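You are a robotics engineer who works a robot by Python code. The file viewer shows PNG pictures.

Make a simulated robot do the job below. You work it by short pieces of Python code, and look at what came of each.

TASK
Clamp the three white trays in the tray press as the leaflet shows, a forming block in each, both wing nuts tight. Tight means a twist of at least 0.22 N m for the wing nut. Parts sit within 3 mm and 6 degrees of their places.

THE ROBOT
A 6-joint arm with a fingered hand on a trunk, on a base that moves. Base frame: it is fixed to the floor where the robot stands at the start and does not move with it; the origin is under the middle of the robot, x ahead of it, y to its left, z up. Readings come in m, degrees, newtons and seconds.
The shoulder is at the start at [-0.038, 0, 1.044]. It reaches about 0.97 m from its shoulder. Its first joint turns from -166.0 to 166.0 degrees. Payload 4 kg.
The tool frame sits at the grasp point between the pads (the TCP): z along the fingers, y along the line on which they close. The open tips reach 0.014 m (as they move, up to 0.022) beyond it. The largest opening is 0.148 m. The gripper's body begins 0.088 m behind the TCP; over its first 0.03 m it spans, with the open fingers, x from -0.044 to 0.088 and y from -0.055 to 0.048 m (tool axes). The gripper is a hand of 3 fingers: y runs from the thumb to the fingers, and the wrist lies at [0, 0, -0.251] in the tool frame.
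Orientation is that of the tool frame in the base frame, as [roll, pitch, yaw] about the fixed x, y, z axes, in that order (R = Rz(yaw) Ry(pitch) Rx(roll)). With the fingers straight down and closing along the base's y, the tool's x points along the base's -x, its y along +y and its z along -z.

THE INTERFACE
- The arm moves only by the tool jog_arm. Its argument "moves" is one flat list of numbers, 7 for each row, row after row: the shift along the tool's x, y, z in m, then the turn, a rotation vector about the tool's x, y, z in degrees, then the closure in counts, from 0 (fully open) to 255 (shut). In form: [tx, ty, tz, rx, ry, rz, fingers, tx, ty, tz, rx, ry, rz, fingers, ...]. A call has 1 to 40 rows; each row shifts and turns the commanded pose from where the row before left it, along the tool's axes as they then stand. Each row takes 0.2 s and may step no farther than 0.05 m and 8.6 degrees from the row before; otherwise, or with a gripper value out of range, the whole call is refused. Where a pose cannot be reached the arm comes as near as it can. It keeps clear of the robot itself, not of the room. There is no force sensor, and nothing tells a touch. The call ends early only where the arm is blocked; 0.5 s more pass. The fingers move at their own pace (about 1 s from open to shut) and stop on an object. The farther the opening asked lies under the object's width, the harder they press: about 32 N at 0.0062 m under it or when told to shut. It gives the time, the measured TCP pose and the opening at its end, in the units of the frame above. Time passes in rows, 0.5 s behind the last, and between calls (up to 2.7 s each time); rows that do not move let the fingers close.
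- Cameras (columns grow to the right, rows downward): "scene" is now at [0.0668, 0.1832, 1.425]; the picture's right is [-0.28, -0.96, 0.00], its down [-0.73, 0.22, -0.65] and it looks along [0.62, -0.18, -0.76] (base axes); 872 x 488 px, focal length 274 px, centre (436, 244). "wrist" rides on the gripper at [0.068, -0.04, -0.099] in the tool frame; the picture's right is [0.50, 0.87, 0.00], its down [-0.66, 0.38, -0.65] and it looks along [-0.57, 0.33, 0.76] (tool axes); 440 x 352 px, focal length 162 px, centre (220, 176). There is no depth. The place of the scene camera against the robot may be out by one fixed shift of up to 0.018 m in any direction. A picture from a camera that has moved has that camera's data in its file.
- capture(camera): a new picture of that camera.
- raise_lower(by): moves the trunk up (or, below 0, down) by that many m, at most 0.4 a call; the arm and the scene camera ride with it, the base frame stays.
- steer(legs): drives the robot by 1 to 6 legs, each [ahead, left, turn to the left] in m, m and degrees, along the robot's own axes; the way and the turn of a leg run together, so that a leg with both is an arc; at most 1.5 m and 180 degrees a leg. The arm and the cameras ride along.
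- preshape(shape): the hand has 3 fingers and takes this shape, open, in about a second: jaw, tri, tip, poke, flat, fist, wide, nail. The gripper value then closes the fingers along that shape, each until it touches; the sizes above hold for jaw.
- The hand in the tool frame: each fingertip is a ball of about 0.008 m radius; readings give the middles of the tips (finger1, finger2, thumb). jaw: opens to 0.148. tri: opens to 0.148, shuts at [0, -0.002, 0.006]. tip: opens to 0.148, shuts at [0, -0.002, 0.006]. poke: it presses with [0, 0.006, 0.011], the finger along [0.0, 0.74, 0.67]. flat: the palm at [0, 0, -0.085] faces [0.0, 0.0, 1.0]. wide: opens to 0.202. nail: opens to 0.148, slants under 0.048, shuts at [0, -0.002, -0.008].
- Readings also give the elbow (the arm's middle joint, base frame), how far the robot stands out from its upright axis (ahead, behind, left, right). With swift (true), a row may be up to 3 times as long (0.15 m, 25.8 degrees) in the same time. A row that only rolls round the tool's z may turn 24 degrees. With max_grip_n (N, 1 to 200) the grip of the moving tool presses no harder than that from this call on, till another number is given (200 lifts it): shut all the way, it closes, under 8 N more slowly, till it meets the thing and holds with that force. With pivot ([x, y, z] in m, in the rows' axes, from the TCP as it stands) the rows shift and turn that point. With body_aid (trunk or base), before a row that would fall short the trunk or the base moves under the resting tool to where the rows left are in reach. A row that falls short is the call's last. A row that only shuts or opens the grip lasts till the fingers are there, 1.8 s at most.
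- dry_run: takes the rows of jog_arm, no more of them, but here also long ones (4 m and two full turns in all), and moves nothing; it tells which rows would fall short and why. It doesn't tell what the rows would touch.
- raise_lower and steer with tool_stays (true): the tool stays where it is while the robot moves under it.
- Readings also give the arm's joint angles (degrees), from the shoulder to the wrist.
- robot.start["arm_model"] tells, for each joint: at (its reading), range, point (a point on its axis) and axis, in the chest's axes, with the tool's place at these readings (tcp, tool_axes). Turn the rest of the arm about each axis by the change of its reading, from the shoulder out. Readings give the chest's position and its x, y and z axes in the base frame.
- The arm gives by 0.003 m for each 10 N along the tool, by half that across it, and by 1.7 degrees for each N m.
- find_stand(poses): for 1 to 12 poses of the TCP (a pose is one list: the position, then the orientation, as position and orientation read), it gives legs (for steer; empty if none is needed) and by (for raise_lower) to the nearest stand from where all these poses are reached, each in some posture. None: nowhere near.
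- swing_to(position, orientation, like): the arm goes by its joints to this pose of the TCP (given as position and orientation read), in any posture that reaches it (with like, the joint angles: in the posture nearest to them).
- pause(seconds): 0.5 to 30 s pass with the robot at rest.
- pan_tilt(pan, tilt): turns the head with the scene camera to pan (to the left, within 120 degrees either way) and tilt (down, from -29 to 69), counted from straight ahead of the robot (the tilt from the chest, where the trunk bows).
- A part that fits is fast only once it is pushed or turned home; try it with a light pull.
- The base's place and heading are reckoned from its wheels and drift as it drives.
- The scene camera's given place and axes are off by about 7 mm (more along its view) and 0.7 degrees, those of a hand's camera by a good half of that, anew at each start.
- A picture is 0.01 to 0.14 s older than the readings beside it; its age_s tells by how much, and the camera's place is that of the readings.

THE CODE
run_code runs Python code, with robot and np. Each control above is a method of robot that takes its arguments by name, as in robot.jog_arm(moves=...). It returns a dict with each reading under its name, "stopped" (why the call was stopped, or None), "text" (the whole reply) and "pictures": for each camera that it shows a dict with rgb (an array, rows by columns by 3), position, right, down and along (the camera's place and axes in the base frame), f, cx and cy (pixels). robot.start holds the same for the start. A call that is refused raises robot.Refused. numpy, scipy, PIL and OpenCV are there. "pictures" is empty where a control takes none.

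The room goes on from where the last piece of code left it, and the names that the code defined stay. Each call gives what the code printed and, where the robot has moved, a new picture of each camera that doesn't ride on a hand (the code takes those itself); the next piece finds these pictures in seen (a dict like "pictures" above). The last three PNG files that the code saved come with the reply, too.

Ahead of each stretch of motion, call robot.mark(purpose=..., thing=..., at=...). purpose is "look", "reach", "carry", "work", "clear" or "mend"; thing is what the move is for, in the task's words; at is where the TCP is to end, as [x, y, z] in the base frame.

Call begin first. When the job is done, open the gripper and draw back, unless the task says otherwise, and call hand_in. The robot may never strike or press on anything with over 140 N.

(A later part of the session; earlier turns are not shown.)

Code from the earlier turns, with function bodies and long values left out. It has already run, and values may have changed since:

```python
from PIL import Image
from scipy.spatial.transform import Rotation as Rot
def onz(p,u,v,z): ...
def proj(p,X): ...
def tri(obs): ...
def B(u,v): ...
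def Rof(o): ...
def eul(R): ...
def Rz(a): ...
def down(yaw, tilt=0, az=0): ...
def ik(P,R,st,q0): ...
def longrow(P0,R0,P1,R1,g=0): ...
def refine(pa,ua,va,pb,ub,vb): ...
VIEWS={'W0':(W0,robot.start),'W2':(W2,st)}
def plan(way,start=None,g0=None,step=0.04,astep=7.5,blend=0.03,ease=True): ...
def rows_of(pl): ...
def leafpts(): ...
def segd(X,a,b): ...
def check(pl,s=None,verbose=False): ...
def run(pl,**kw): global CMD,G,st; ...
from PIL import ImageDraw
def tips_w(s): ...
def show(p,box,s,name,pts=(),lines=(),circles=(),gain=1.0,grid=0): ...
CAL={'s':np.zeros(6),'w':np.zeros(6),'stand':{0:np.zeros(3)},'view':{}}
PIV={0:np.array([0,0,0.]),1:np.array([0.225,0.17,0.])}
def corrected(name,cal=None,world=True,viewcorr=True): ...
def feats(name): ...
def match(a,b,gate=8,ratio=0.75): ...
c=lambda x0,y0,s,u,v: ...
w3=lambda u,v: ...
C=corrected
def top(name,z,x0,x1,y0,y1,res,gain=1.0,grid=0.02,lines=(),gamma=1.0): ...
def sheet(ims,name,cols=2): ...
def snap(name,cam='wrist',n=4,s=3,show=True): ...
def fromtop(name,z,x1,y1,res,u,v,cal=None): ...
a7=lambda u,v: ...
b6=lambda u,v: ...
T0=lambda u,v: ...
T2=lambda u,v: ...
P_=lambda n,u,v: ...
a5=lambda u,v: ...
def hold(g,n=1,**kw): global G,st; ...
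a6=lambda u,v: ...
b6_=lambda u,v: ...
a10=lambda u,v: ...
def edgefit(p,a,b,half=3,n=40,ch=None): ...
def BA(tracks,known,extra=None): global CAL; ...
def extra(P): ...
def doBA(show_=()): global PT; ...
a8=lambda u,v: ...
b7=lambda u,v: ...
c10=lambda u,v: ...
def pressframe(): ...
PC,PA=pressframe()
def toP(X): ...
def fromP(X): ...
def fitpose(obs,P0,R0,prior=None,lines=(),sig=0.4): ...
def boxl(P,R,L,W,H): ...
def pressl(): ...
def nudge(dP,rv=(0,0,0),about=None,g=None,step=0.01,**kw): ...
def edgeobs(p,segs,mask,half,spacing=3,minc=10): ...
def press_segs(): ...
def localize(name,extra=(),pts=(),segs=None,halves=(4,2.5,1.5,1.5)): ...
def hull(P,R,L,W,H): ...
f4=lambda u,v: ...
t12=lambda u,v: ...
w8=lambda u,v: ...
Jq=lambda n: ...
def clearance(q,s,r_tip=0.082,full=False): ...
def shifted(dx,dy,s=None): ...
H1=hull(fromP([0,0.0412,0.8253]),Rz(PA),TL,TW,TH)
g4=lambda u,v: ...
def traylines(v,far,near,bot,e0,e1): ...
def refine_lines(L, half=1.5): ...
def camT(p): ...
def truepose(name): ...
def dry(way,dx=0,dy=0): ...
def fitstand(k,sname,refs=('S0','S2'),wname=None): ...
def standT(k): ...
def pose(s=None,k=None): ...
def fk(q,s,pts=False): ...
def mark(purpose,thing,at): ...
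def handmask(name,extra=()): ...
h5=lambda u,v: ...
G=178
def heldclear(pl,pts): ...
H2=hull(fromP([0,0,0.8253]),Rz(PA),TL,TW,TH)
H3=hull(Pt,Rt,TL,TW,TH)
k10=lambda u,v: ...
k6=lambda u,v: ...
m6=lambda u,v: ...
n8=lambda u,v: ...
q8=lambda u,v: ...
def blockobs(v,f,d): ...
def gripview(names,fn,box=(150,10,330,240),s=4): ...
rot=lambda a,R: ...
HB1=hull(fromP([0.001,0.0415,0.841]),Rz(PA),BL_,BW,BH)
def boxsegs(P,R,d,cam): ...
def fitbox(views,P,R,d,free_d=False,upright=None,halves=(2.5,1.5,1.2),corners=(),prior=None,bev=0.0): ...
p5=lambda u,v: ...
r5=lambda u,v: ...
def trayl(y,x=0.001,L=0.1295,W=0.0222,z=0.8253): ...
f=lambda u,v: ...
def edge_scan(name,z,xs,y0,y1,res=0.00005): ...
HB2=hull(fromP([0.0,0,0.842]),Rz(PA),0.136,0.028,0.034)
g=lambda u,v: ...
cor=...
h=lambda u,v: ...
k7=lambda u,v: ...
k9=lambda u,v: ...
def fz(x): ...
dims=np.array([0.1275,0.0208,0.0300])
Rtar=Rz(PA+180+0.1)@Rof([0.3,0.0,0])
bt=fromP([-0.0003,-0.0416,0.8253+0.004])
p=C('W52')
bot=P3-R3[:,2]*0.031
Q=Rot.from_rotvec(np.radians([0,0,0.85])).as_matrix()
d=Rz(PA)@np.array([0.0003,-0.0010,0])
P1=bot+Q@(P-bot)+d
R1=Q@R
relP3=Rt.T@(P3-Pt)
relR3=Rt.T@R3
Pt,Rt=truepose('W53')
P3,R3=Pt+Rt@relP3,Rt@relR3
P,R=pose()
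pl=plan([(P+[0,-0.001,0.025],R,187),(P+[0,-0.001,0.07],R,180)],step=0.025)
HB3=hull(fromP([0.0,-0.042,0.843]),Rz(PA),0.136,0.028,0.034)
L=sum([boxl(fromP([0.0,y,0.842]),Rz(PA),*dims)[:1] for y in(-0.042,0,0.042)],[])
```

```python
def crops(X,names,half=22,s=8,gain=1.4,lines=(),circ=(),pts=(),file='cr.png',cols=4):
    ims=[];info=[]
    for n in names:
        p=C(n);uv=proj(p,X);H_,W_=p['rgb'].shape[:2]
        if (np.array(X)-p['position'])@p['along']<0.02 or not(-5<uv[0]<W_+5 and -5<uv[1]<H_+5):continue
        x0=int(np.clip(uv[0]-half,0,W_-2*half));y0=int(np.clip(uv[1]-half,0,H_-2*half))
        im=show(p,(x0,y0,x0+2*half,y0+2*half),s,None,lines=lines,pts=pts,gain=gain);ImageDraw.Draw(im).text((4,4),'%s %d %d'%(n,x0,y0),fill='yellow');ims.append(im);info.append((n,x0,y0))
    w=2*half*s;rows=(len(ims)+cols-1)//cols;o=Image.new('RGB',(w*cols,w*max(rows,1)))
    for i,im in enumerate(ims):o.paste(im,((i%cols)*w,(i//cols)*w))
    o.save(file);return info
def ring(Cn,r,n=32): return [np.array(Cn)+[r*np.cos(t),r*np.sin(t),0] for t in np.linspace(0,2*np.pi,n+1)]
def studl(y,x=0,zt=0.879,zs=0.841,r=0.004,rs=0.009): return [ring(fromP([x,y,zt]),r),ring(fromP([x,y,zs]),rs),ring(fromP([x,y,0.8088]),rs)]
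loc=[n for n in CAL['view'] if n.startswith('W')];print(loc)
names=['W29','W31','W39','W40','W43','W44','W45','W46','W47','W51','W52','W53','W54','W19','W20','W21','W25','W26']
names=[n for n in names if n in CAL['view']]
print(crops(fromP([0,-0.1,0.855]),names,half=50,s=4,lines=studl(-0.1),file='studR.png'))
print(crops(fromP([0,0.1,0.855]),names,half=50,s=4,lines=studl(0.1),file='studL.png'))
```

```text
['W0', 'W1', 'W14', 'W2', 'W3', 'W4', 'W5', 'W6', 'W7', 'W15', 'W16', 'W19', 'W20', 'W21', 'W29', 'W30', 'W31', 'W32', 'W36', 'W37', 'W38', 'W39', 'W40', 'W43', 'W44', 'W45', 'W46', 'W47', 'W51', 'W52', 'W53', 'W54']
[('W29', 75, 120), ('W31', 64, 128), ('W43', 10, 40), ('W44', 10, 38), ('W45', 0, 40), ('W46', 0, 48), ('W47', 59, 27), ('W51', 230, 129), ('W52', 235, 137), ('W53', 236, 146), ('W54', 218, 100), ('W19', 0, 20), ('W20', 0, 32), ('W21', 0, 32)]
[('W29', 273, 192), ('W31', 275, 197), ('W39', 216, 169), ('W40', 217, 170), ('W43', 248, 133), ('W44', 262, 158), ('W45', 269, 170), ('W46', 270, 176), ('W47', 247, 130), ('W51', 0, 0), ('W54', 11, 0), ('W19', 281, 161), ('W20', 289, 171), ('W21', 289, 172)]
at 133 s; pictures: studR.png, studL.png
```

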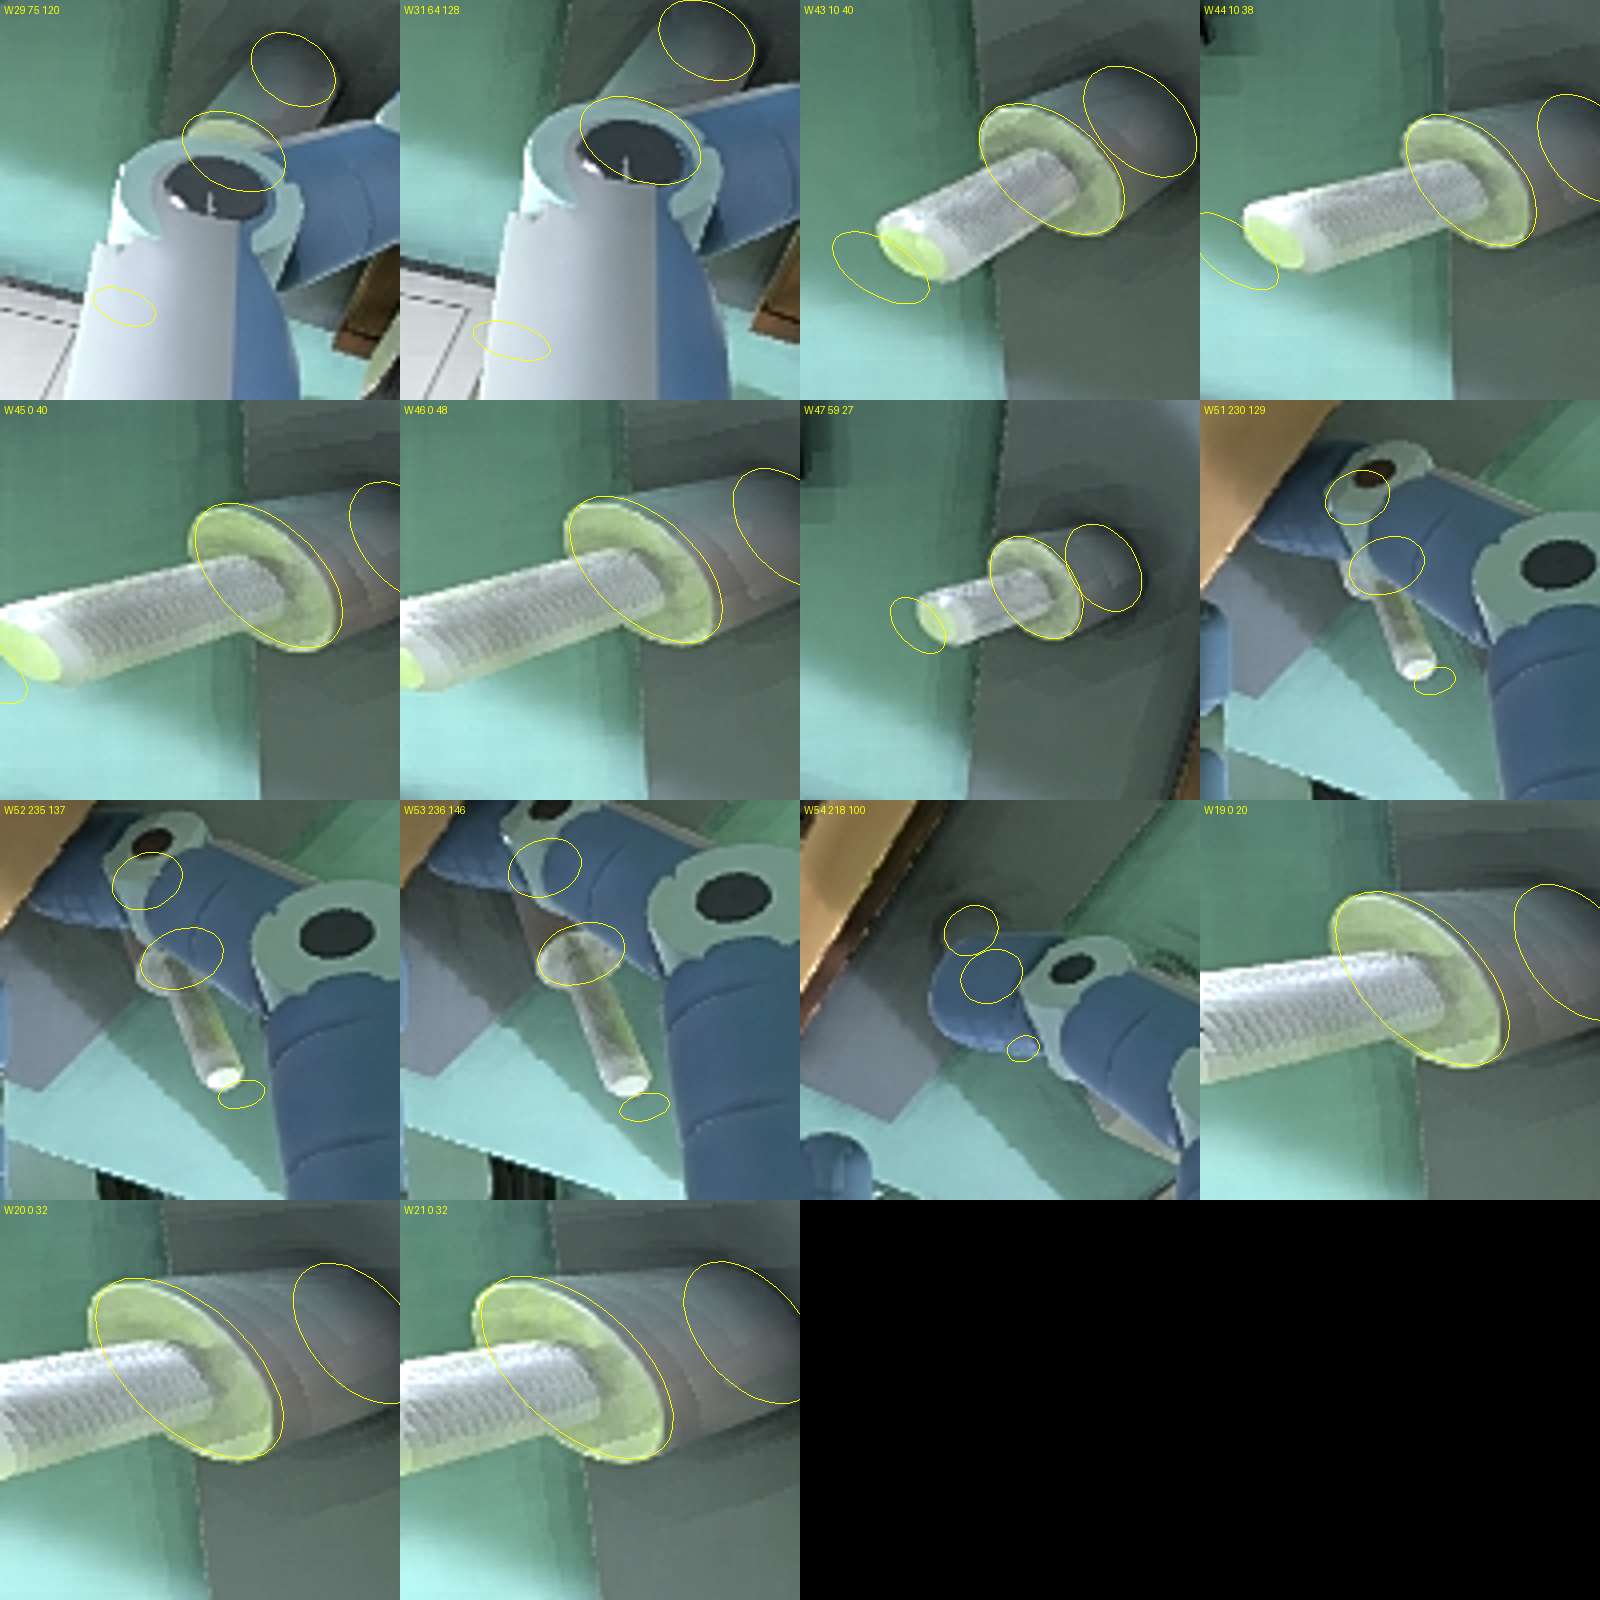

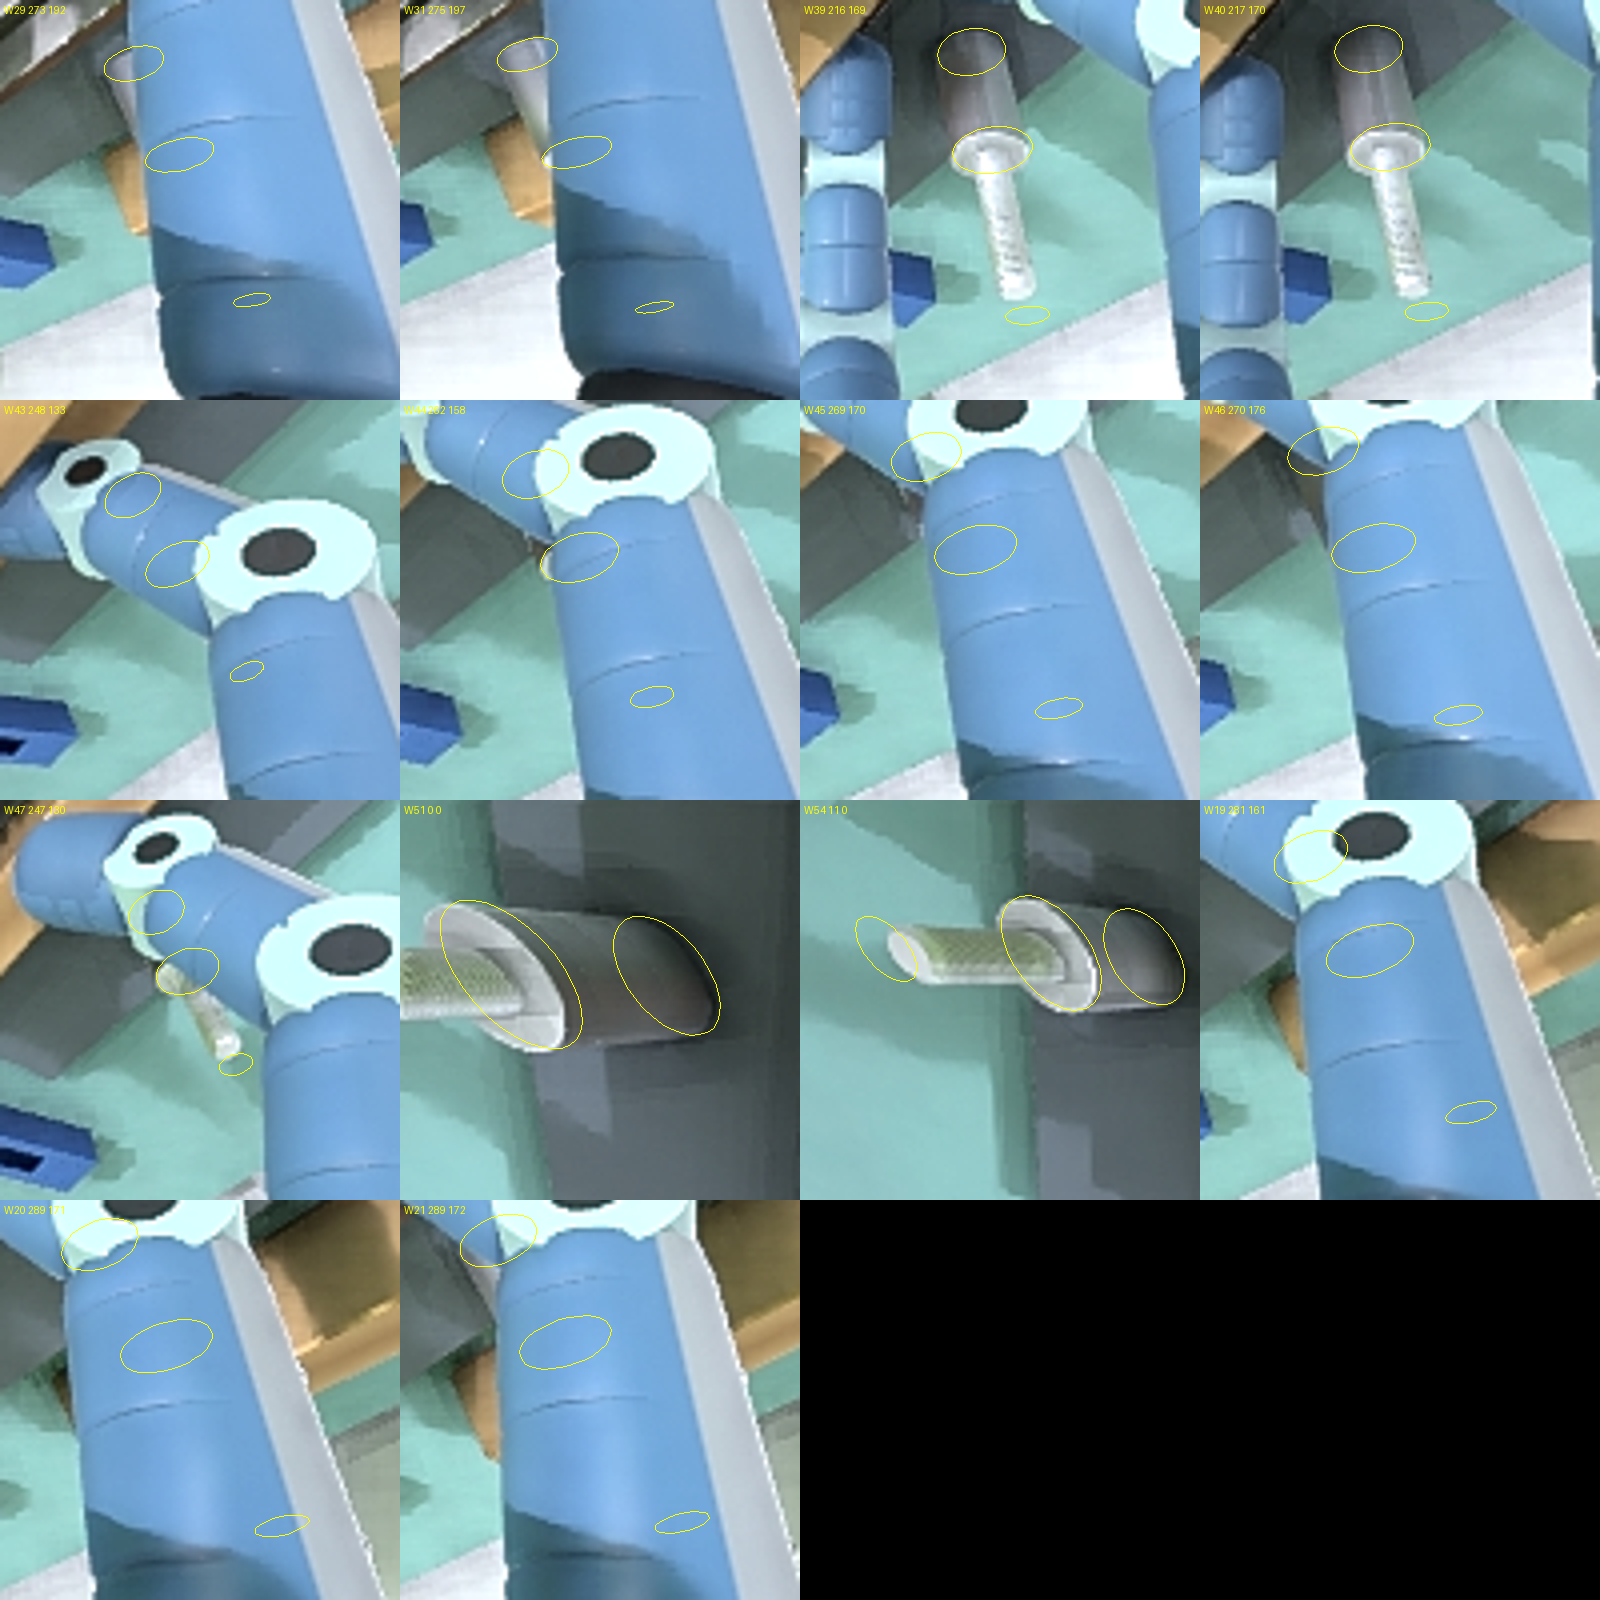

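```python
k4=lambda x0,y0,u,v:(x0+u/4,y0+v/4)
oR=[('W43',k4(10,40,113,252)),('W44',k4(10,38,74,242)),('W47',k4(59,27,135,225)),('W51',k4(230,129,217,269)),('W52',k4(235,137,223,278)),('W53',k4(236,146,228,285))]
oL=[('W39',k4(216,169,217,292)),('W40',k4(217,170,214,289)),('W47',k4(247,130,229,245)),('W54',k4(11,0,103,155))]
for o in(oR,oL):
    X,r=tri([(C(n),*uv) for n,uv in o]);print(X,toP(X),r)
allv=[n for n in VIEWS if n.startswith('W')]
print(crops(np.array([0.805,0.3012,0.811]),allv,half=20,s=7,file='nut1_all.png',cols=6))
print(crops(np.array([0.635,-0.306,0.811]),['W48','W49','W50'],half=30,s=9,file='nut2_all.png',cols=3))
print(crops(fromP([-0.062,0.042,0.842]),['W39','W40','W43','W44','W45','W46','W47','W51','W52','W54'],half=30,s=6,file='b1_all.png',cols=4,lines=boxl(fromP([0.001,0.042,0.842]),Rz(PA),*dims)[:1]))
```

```text
[0.509  0.2024 0.8753] [-0.0008 -0.0988  0.8753] [array([1.1, 0.8]), array([0.9, 0.2]), array([ 1.6, -0.9]), array([ 1.2, -0.2]), array([0.7, 0.2]), array([-0. ,  1.1])]
[0.5191 0.3994 0.8752] [-0.0007  0.0985  0.8752] [array([0.7, 0.1]), array([ 1.2, -0.1]), array([-0.2,  1.3]), array([3.9, 1.4])]
[('W0', 252, 238), ('W2', 250, 177), ('W1', 246, 213), ('W4', 178, 183), ('W5', 169, 219), ('W6', 169, 221), ('W7', 113, 233), ('W8', 178, 190), ('W9', 165, 220), ('W10', 165, 220), ('W11', 165, 205), ('W12', 165, 205), ('W13', 165, 205), ('W14', 110, 235), ('W15', 107, 245), ('W16', 107, 246), ('W17', 137, 192), ('W18', 128, 220), ('W19', 133, 240), ('W20', 134, 247), ('W21', 133, 248), ('W29', 149, 251), ('W30', 143, 252), ('W31', 144, 252), ('W32', 46, 215), ('W33', 37, 244), ('W34', 37, 243), ('W35', 47, 230), ('W36', 115, 226), ('W37', 113, 231), ('W38', 113, 231), ('W39', 110, 236), ('W40', 110, 237), ('W43', 133, 227), ('W44', 134, 237),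 ('W45', 130, 243), ('W46', 129, 246), ('W47', 140, 217)]
[('W48', 111, 119), ('W49', 85, 146), ('W50', 129, 87)]
[('W39', 226, 91), ('W40', 226, 91), ('W43', 271, 69), ('W44', 289, 82), ('W45', 301, 90), ('W46', 303, 97), ('W47', 269, 69), ('W51', 84, 127), ('W52', 72, 135), ('W54', 102, 103)]
at 133 s; pictures: nut1_all.png, nut2_all.png, b1_all.png
```

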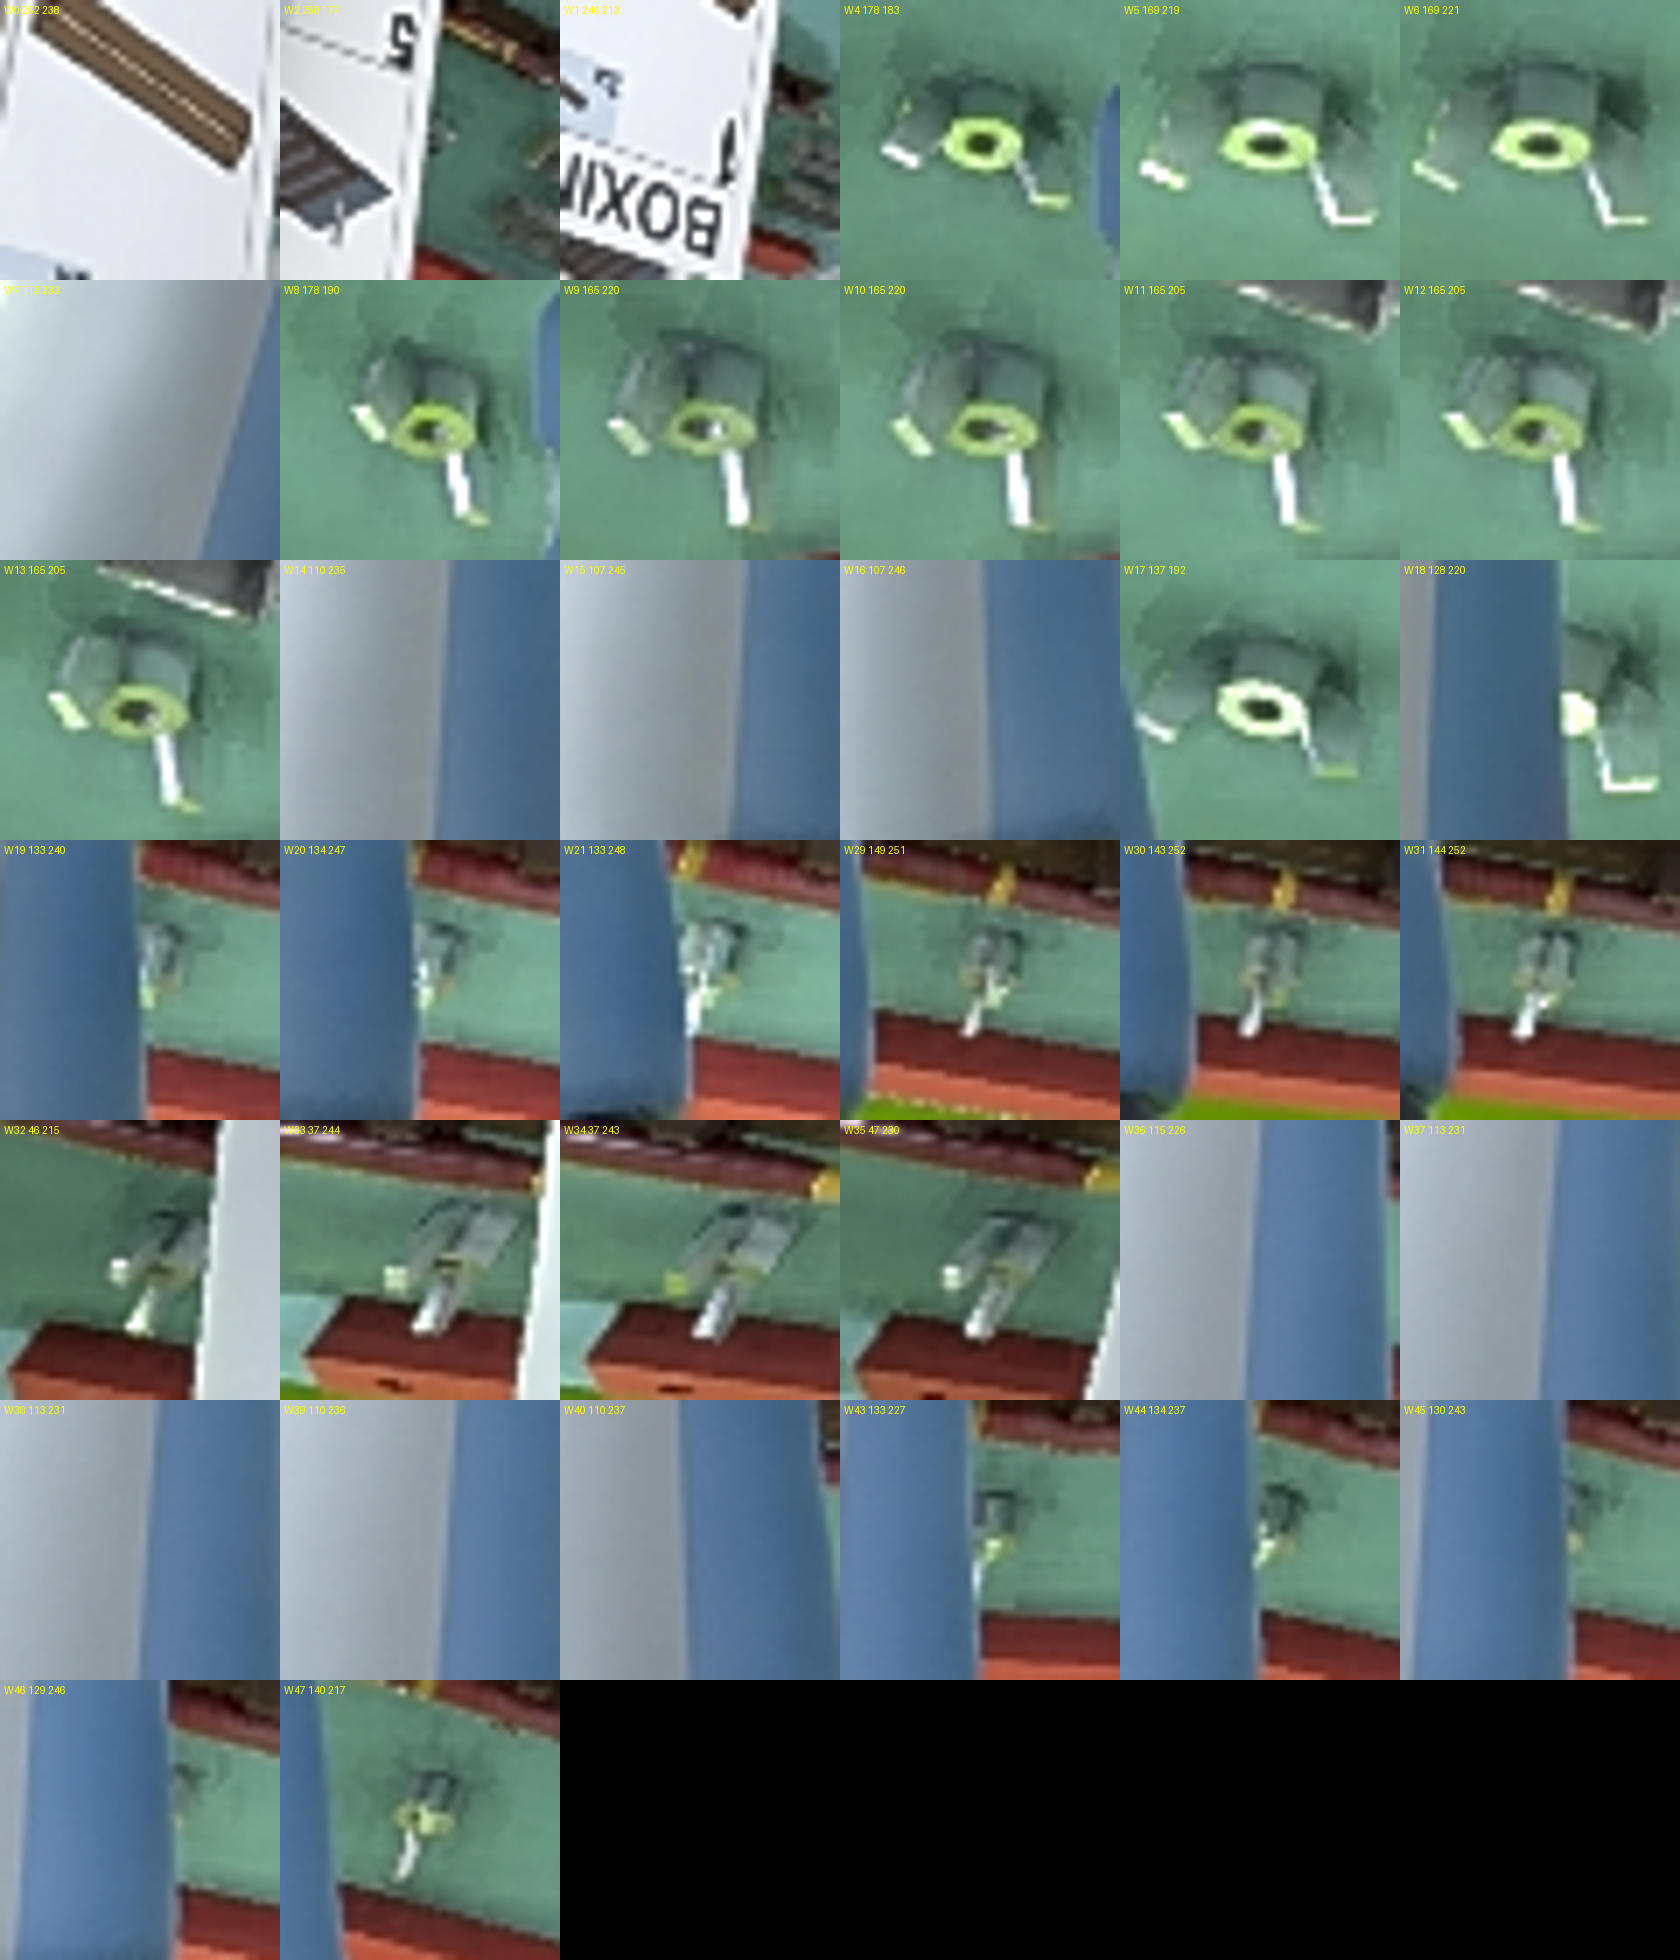

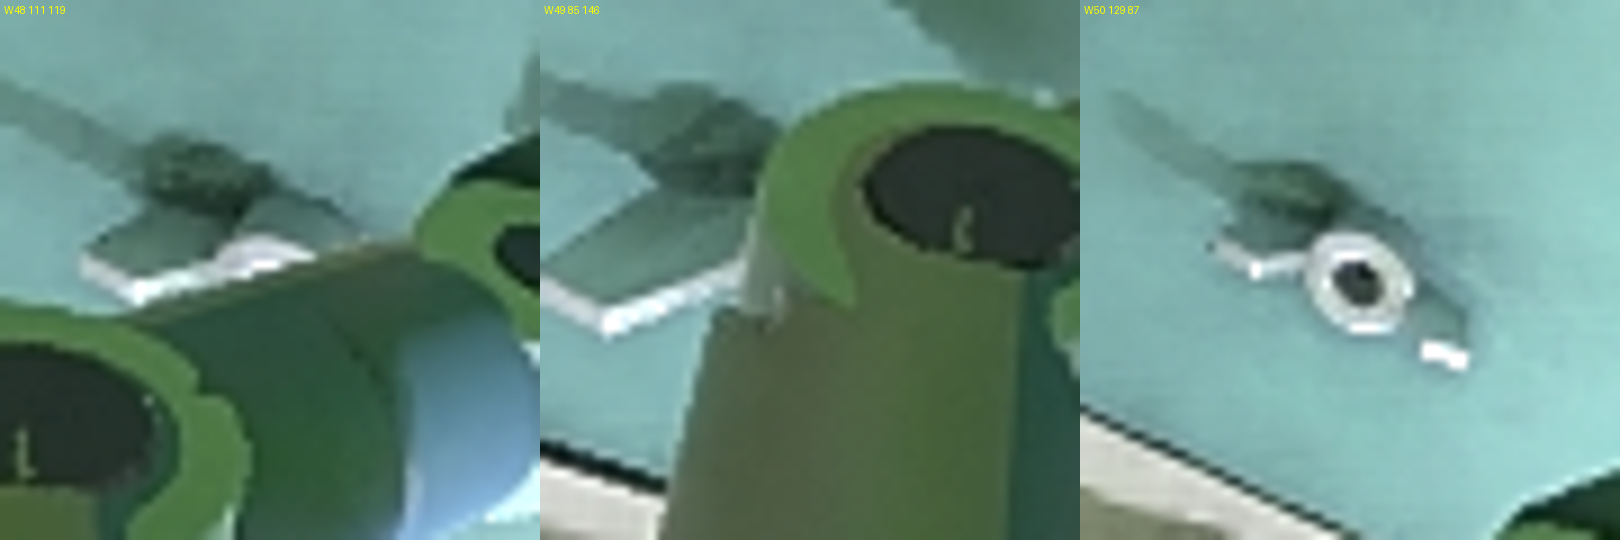

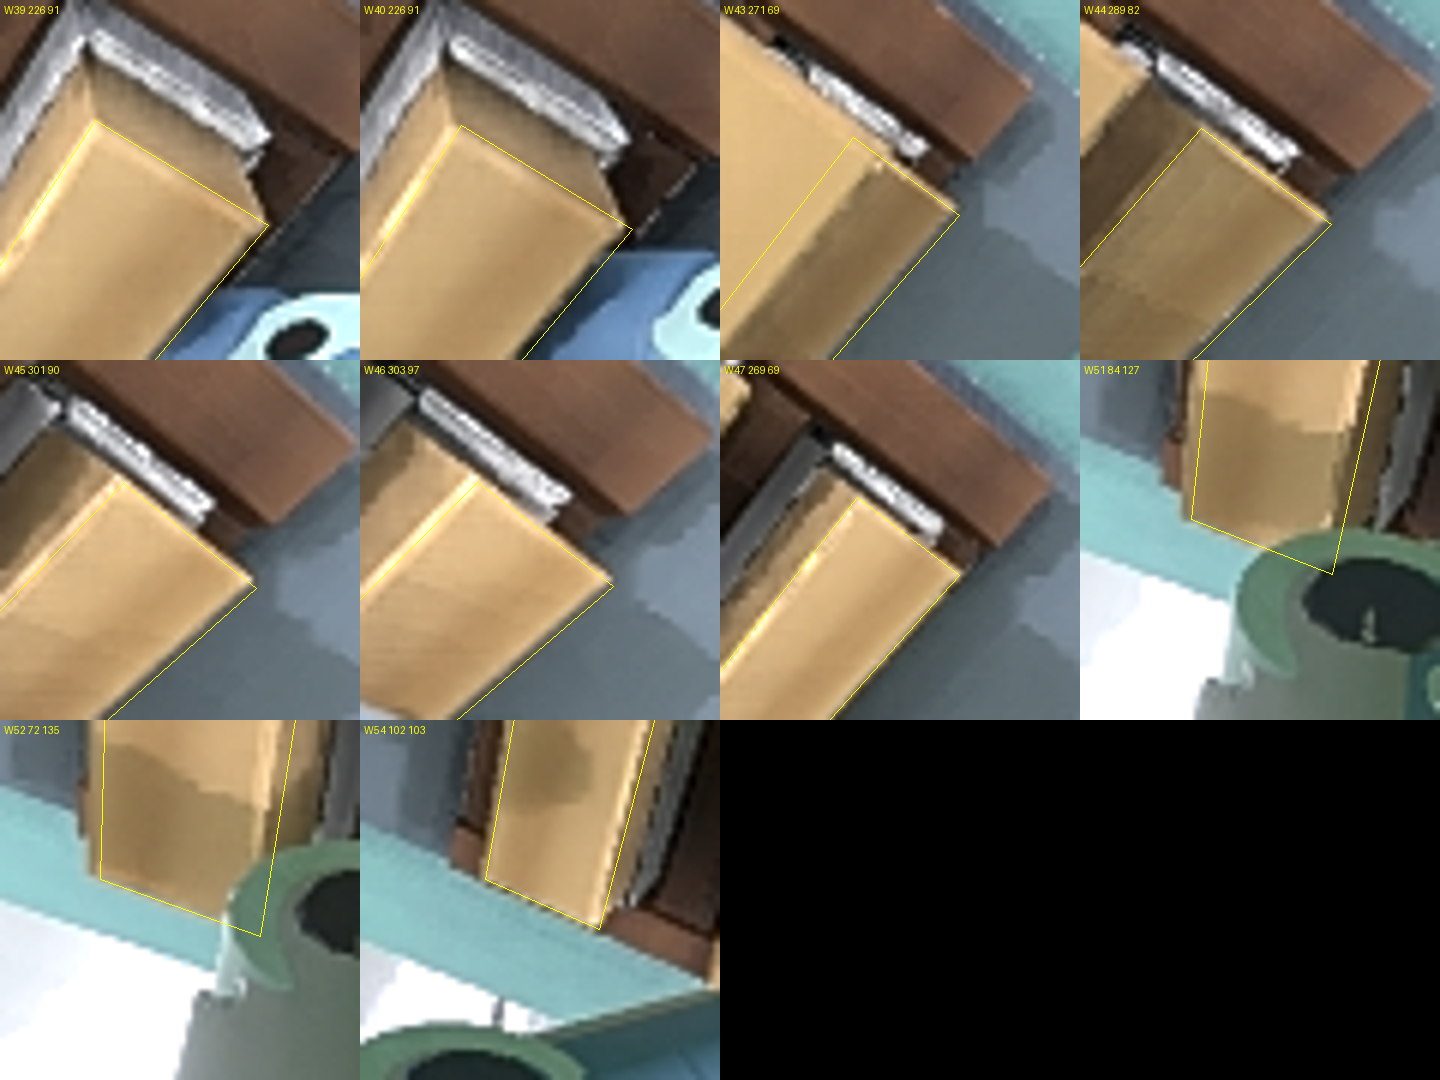

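```python
def tryp(s,P,R,g=170):
    az=np.degrees(np.arctan2(P[1]-s['chest position'][1],P[0]-s['chest position'][0]-0.03))
    q,e=ik(np.array(P),R,s,[-az,50,0,80,0,40,((-(eul(R)[2]-90-az))+180)%360-180]);return q.round(0),round(e,4),clearance(q,s,0.082-0.074*g/255,True)
for dx,dy in[(0.003,0.2),(0.003,0.17)]:
    s=shifted(dx,dy)
    for P in[(0.916,0.377,0.813),(0.916,0.377,0.88)]:print(dx,dy,P,tryp(s,P,down(87)))
for dx,dy in[(0,0),(-0.05,0.03),(-0.06,0.06),(-0.09,0.1),(-0.12,0.14)]:
    s=shifted(dx,dy);print(dx,dy)
    for nm,P,y in[('press',(0.523,0.30,0.86),87),('sR',(0.509,0.2,0.875),90),('sL',(0.52,0.4,0.875),90),('n1',(0.805,0.301,0.815),0),('n1',(0.805,0.301,0.815),180),('n1',(0.805,0.301,0.815),60),('n2',(0.632,-0.31,0.815),-30),('n2',(0.632,-0.31,0.815),-90),('n2',(0.632,-0.31,0.815),30),('n2',(0.632,-0.31,0.815),90)]:print('  ',nm,y,tryp(s,P,down(y),190))
```

```text
0.003 0.2 (0.916, 0.377, 0.813) (array([-16.,  84.,   0.,  23.,  -1.,  70.,  20.]), np.float64(0.0), ('fore0', 0.109, 0.025))
0.003 0.2 (0.916, 0.377, 0.88) (array([-16.,  74.,   0.,  31.,  -1.,  71.,  20.]), np.float64(0.0), ('fore0', 0.141, 0.025))
0.003 0.17 (0.916, 0.377, 0.813) (array([-18.,  89.,   0.,  12.,  -1.,  74.,  22.]), np.float64(0.0216), ('fore0', 0.095, 0.027))
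0.003 0.17 (0.916, 0.377, 0.88) (array([-18.,  81.,   0.,  18.,  -1.,  78.,  22.]), np.float64(0.0), ('fore0', 0.123, 0.025))
0 0
   press 87 (array([-47.,  40.,   0., 117.,  -8.,  21.,  58.]), np.float64(0.0), ('f2', 0.13, 0.414))
   sR 90 (array([-38.,  32.,   0., 132., -11.,  13.,  50.]), np.float64(0.0), ('f2t', 0.108, 0.423))
   sL 90 (array([-55.,  45.,   0., 101.,  -6.,  32.,  61.]), np.float64(0.0), ('f2', 0.211, 0.422))
   n1 0 (array([-29.,  68.,   0.,  57.,  -2.,  52., 121.]), np.float64(0.0), ('fore', 0.066, 0.087))
   n1 180 (array([-29.,  68.,   0.,  57.,  -2.,  52., -59.]), np.float64(0.0), ('fore', 0.066, 0.128))
   n1 60 (array([-29.,  68.,   0.,  57.,  -2.,  52.,  61.]), np.float64(0.0), ('fore', 0.066, 0.128))
   n2 -30 (array([ 35.,  49.,   0., 104.,   6.,  24.,  80.]), np.float64(0.0), ('th', 0.014, 0.217))
   n2 -90 (array([ 35.,  49.,   0., 104.,   6.,  24., 140.]), np.float64(0.0), ('f2t', 0.037, 0.256))
   n2 30 (array([ 35.,  49.,   0., 104.,   6.,  24.,  20.]), np.float64(0.0), ('cam', 0.017, 0.264))
   n2 90 (array([ 35.,  49.,   0., 104.,   6.,  24., -40.]), np.float64(0.0), ('f1', 0.014, 0.276))
-0.05 0.03
   press 87 (array([-40.,  40.,   0., 114.,  -7.,  23.,  50.]), np.float64(0.0), ('f2', 0.13, 0.414))
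   sR 90 (array([-30.,  33.,   0., 128.,  -7.,  16.,  38.]), np.float64(0.0), ('f2t', 0.108, 0.423))
   sL 90 (array([-49.,  45.,   0.,  99.,  -5.,  33.,  54.]), np.float64(0.0), ('f2', 0.211, 0.422))
   n1 0 (array([-25.,  75.,   0.,  42.,  -2.,  60., 116.]), np.float64(0.0), ('fore', 0.065, 0.087))
   n1 180 (array([-25.,  75.,   0.,  42.,  -2.,  60., -64.]), np.float64(0.0), ('fore', 0.065, 0.128))
   n1 60 (array([-25.,  75.,   0.,  42.,  -2.,  60.,  56.]), np.float64(0.0), ('fore', 0.065, 0.128))
   n2 -30 (array([35., 54.,  0., 91.,  4., 32., 82.]), np.float64(0.0), ('th', 0.014, 0.217))
   n2 -90 (array([ 35.,  54.,   0.,  91.,   4.,  32., 142.]), np.float64(0.0), ('f2t', 0.037, 0.256))
   n2 30 (array([35., 54.,  0., 91.,  4., 32., 22.]), np.float64(0.0), ('cam', 0.017, 0.264))
   n2 90 (array([ 35.,  54.,   0.,  91.,   4.,  32., -38.]), np.float64(0.0), ('f1', 0.014, 0.276))
-0.06 0.06
   press 87 (array([-36.,  39.,   0., 116.,  -6.,  21.,  46.]), np.float64(0.0), ('f2', 0.13, 0.414))
   sR 90 (array([-26.,  32.,   0., 129.,  -7.,  15.,  32.]), np.float64(0.0), ('f2t', 0.108, 0.423))
   sL 90 (array([-46.,  43.,   0., 103.,  -6.,  31.,  51.]), np.float64(0.0), ('f2', 0.211, 0.422))
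   n1 0 (array([-22.,  74.,   0.,  43.,  -2.,  59., 114.]), np.float64(0.0), ('fore', 0.068, 0.087))
   n1 180 (array([-22.,  74.,   0.,  43.,  -2.,  59., -66.]), np.float64(0.0), ('cam', 0.067, 0.128))
   n1 60 (array([-22.,  74.,   0.,  43.,  -2.,  59.,  54.]), np.float64(0.0), ('fore', 0.068, 0.128))
   n2 -30 (array([37., 57.,  0., 84.,  4., 36., 81.]), np.float64(0.0), ('th', 0.014, 0.217))
   n2 -90 (array([ 37.,  57.,   0.,  84.,   4.,  36., 141.]), np.float64(0.0), ('f2t', 0.037, 0.256))
   n2 30 (array([37., 57.,  0., 84.,  4., 36., 21.]), np.float64(0.0), ('cam', 0.017, 0.264))
   n2 90 (array([ 37.,  57.,   0.,  84.,   4.,  36., -39.]), np.float64(0.0), ('f1', 0.014, 0.276))
-0.09 0.1
   press 87 (array([-30.,  39.,   0., 116.,  -5.,  22.,  38.]), np.float64(0.0), ('f2', 0.13, 0.414))
   sR 90 (array([-18.,  33.,   0., 127.,  -4.,  17.,  23.]), np.float64(0.0), ('f2t', 0.108, 0.423))
   sL 90 (array([-40.,  42.,   0., 104.,  -5.,  30.,  45.]), np.float64(0.0), ('f2', 0.211, 0.422))
   n1 0 (array([-18.,  78.,   0.,  34.,  -1.,  64., 109.]), np.float64(0.0), ('fore', 0.07, 0.087))
   n1 180 (array([-18.,  78.,   0.,  34.,  -1.,  64., -71.]), np.float64(0.0), ('cam', 0.067, 0.128))
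   n1 60 (array([-18.,  78.,   0.,  34.,  -1.,  64.,  49.]), np.float64(0.0), ('fore', 0.07, 0.128))
   n2 -30 (array([38., 63.,  0., 70.,  4., 44., 80.]), np.float64(0.0), ('th', 0.014, 0.217))
   n2 -90 (array([ 38.,  63.,   0.,  70.,   4.,  44., 140.]), np.float64(0.0), ('fore', 0.032, 0.256))
   n2 30 (array([38., 63.,  0., 70.,  4., 44., 20.]), np.float64(0.0), ('cam', 0.017, 0.264))
   n2 90 (array([ 38.,  63.,   0.,  70.,   4.,  44., -40.]), np.float64(0.0), ('f1', 0.014, 0.276))
-0.12 0.14
   press 87 (array([-24.,  40.,   0., 114.,  -4.,  23.,  31.]), np.float64(0.0), ('f2', 0.13, 0.414))
   sR 90 (array([-12.,  34.,   0., 123.,  -3.,  19.,  15.]), np.float64(0.0), ('f2t', 0.108, 0.423))
   sL 90 (array([-34.,  42.,   0., 104.,  -4.,  30.,  39.]), np.float64(0.0), ('f2', 0.211, 0.422))
   n1 0 (array([-15.,  89.,   0.,  12.,  -1.,  75., 105.]), np.float64(0.0133), ('fore', 0.072, 0.089))
   n1 180 (array([-15.,  89.,   0.,  12.,  -1.,  75., -75.]), np.float64(0.0135), ('cam', 0.066, 0.129))
   n1 60 (array([-15.,  89.,   0.,  12.,  -1.,  75.,  45.]), np.float64(0.0132), ('fore', 0.071, 0.129))
   n2 -30 (array([39., 71.,  0., 52.,  3., 54., 80.]), np.float64(0.0), ('th', 0.014, 0.217))
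   n2 -90 (array([ 39.,  71.,   0.,  52.,   3.,  54., 140.]), np.float64(0.0), ('fore', 0.022, 0.256))
   n2 30 (array([39., 71.,  0., 52.,  3., 54., 20.]), np.float64(0.0), ('cam', 0.017, 0.264))
   n2 90 (array([ 39.,  71.,   0.,  52.,   3.,  54., -40.]), np.float64(0.0), ('f1', 0.014, 0.276))
at 133 s; pictures: none, as the robot has not moved
```

```python
mark('reach','red clamp bar',[0.916,0.377,0.813])
st=robot.steer(legs=[[0.006,0.2,0]]);print(st['stopped'],st['robot x, y, heading'],st['position'],st['orientation'])
CURSTAND=3;b=st['robot x, y, heading'];PIV[3]=np.array([b[0],b[1],0]);CAL['stand'][3]=np.zeros(3)
snap('S55','scene',show=False);fitstand(3,'S55')
snap('W55');print(pose())
```

```text
None [0.2445, 0.1638, 0.3] [0.5134, 0.4448, 0.9177] [-179.0, -1.0, -3.1]
n 22 drift [-0.003   0.0004  0.0008  0.     -0.     -0.      0.0005 -0.      0.    ] med px 0.16217358038855423
(array([0.5102, 0.4455, 0.9177]), array([[ 0.9984, -0.053 ,  0.0184],
       [-0.0533, -0.9984,  0.0165],
       [ 0.0175, -0.0174, -0.9997]]))
at 135 s; pictures: scene, W55.png
```

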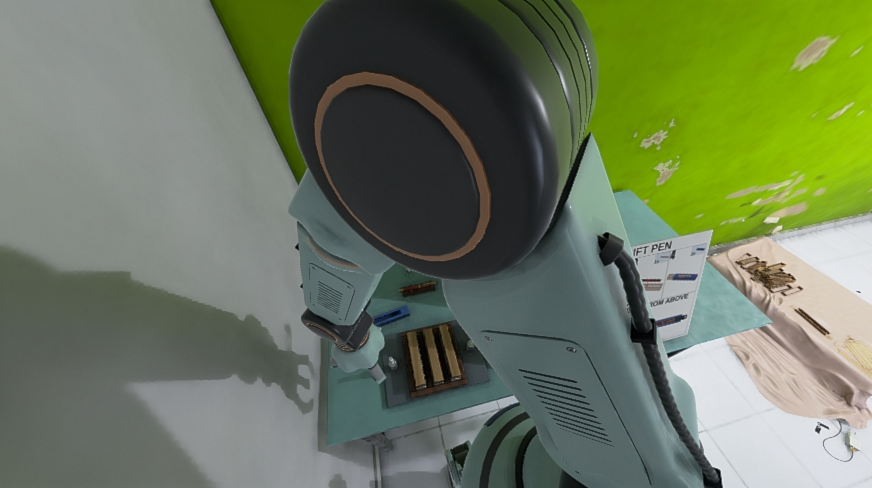

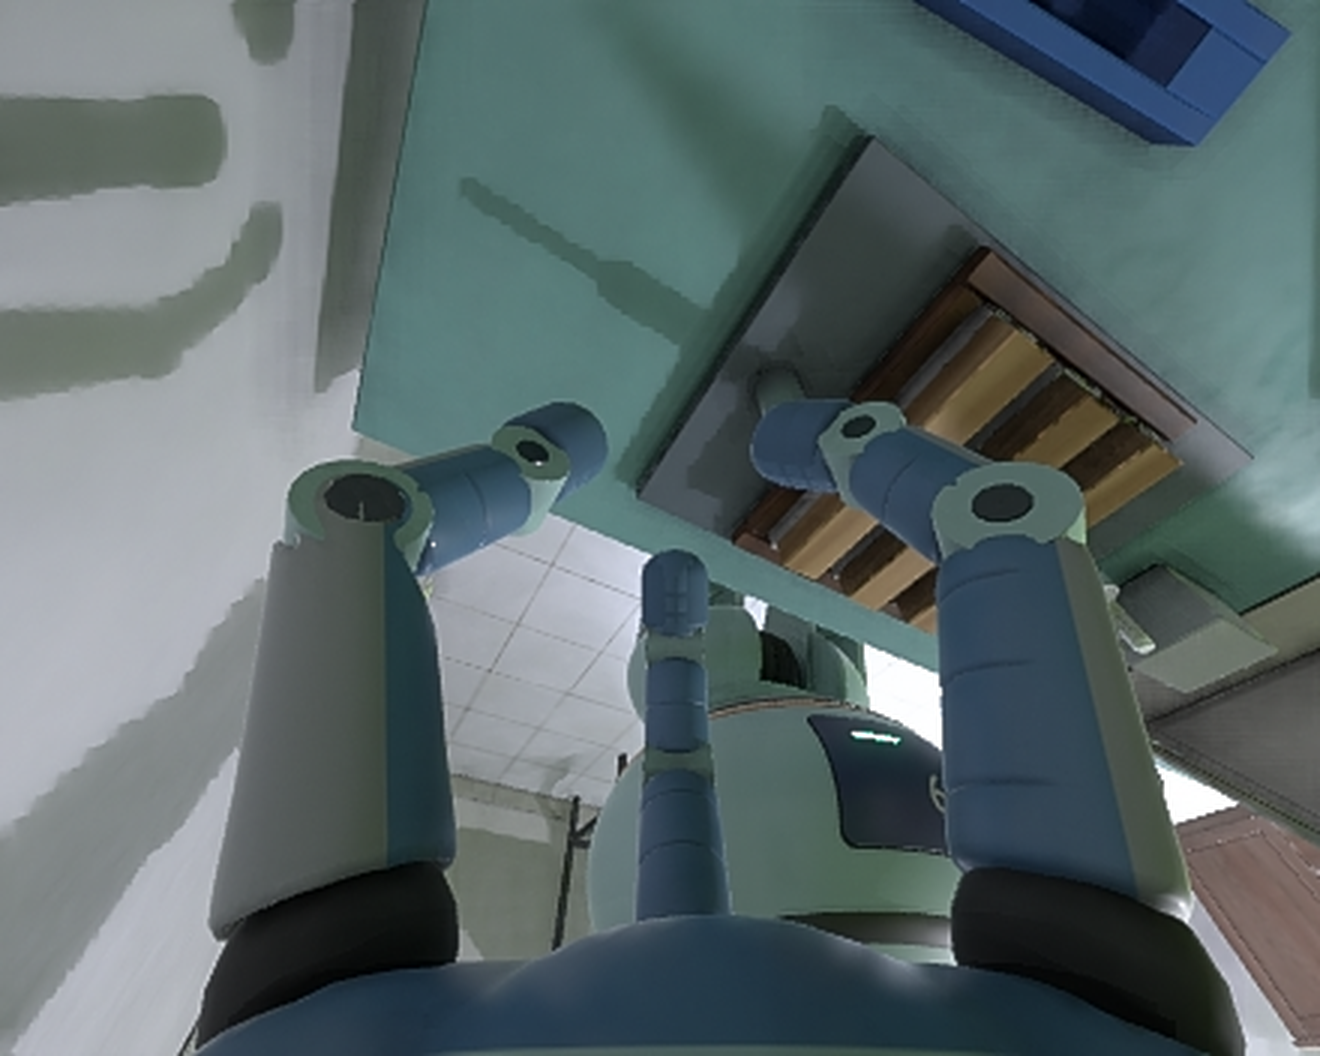

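```python
Pg=np.array([0.916,0.3765,0.813])
print(tryp(shifted(0,0),Pg+[0.003,0,0],down(87)))
pl=plan([((0.62,0.425,0.93),down(25),165),((0.86,0.385,0.915),down(80),145),(Pg+[0,0,0.075],down(87),142)],step=0.045);qs=check(pl)
r=robot.dry_run(moves=rows_of(pl)+[0,0,0.075,0,0,0,142]);print(r['text'])
run(pl)
snap('W56');snap('S56','scene',show=False)
```

```text
(array([-17.,  89.,   0.,  12.,  -1.,  75.,  20.]), np.float64(0.0037), ('fore0', 0.1, 0.022))
rows 14 ik err 0.0 leaflet clearance ('fore0', 0.142, array([0.916, 0.376, 0.888])) q end [-17.  74.   0.  30.  -1.  72.  20.]
every row is in reach
fingertips at the last pose, as now bent (base frame): [[0.935, 0.398, 0.808], [0.931, 0.347, 0.808], [0.89, 0.375, 0.808]]
t 138.5 pos [0.9143 0.3749 0.8897] ori [-179.7, 0.1, 86.8] err mm [-1.7 -1.6  1.7] deg [-0.08  0.3  -0.16] open 0.0647 tips [[0.0352, 0.0197, 0.006], [-0.0353, 0.0199, 0.0062], [-0.0004, -0.0415, 0.0063]] q [-16.7, 73.7, 0.0, 30.7, -1.2, 72.0, 20.4]
at 139 s; pictures: scene, W56.png
```

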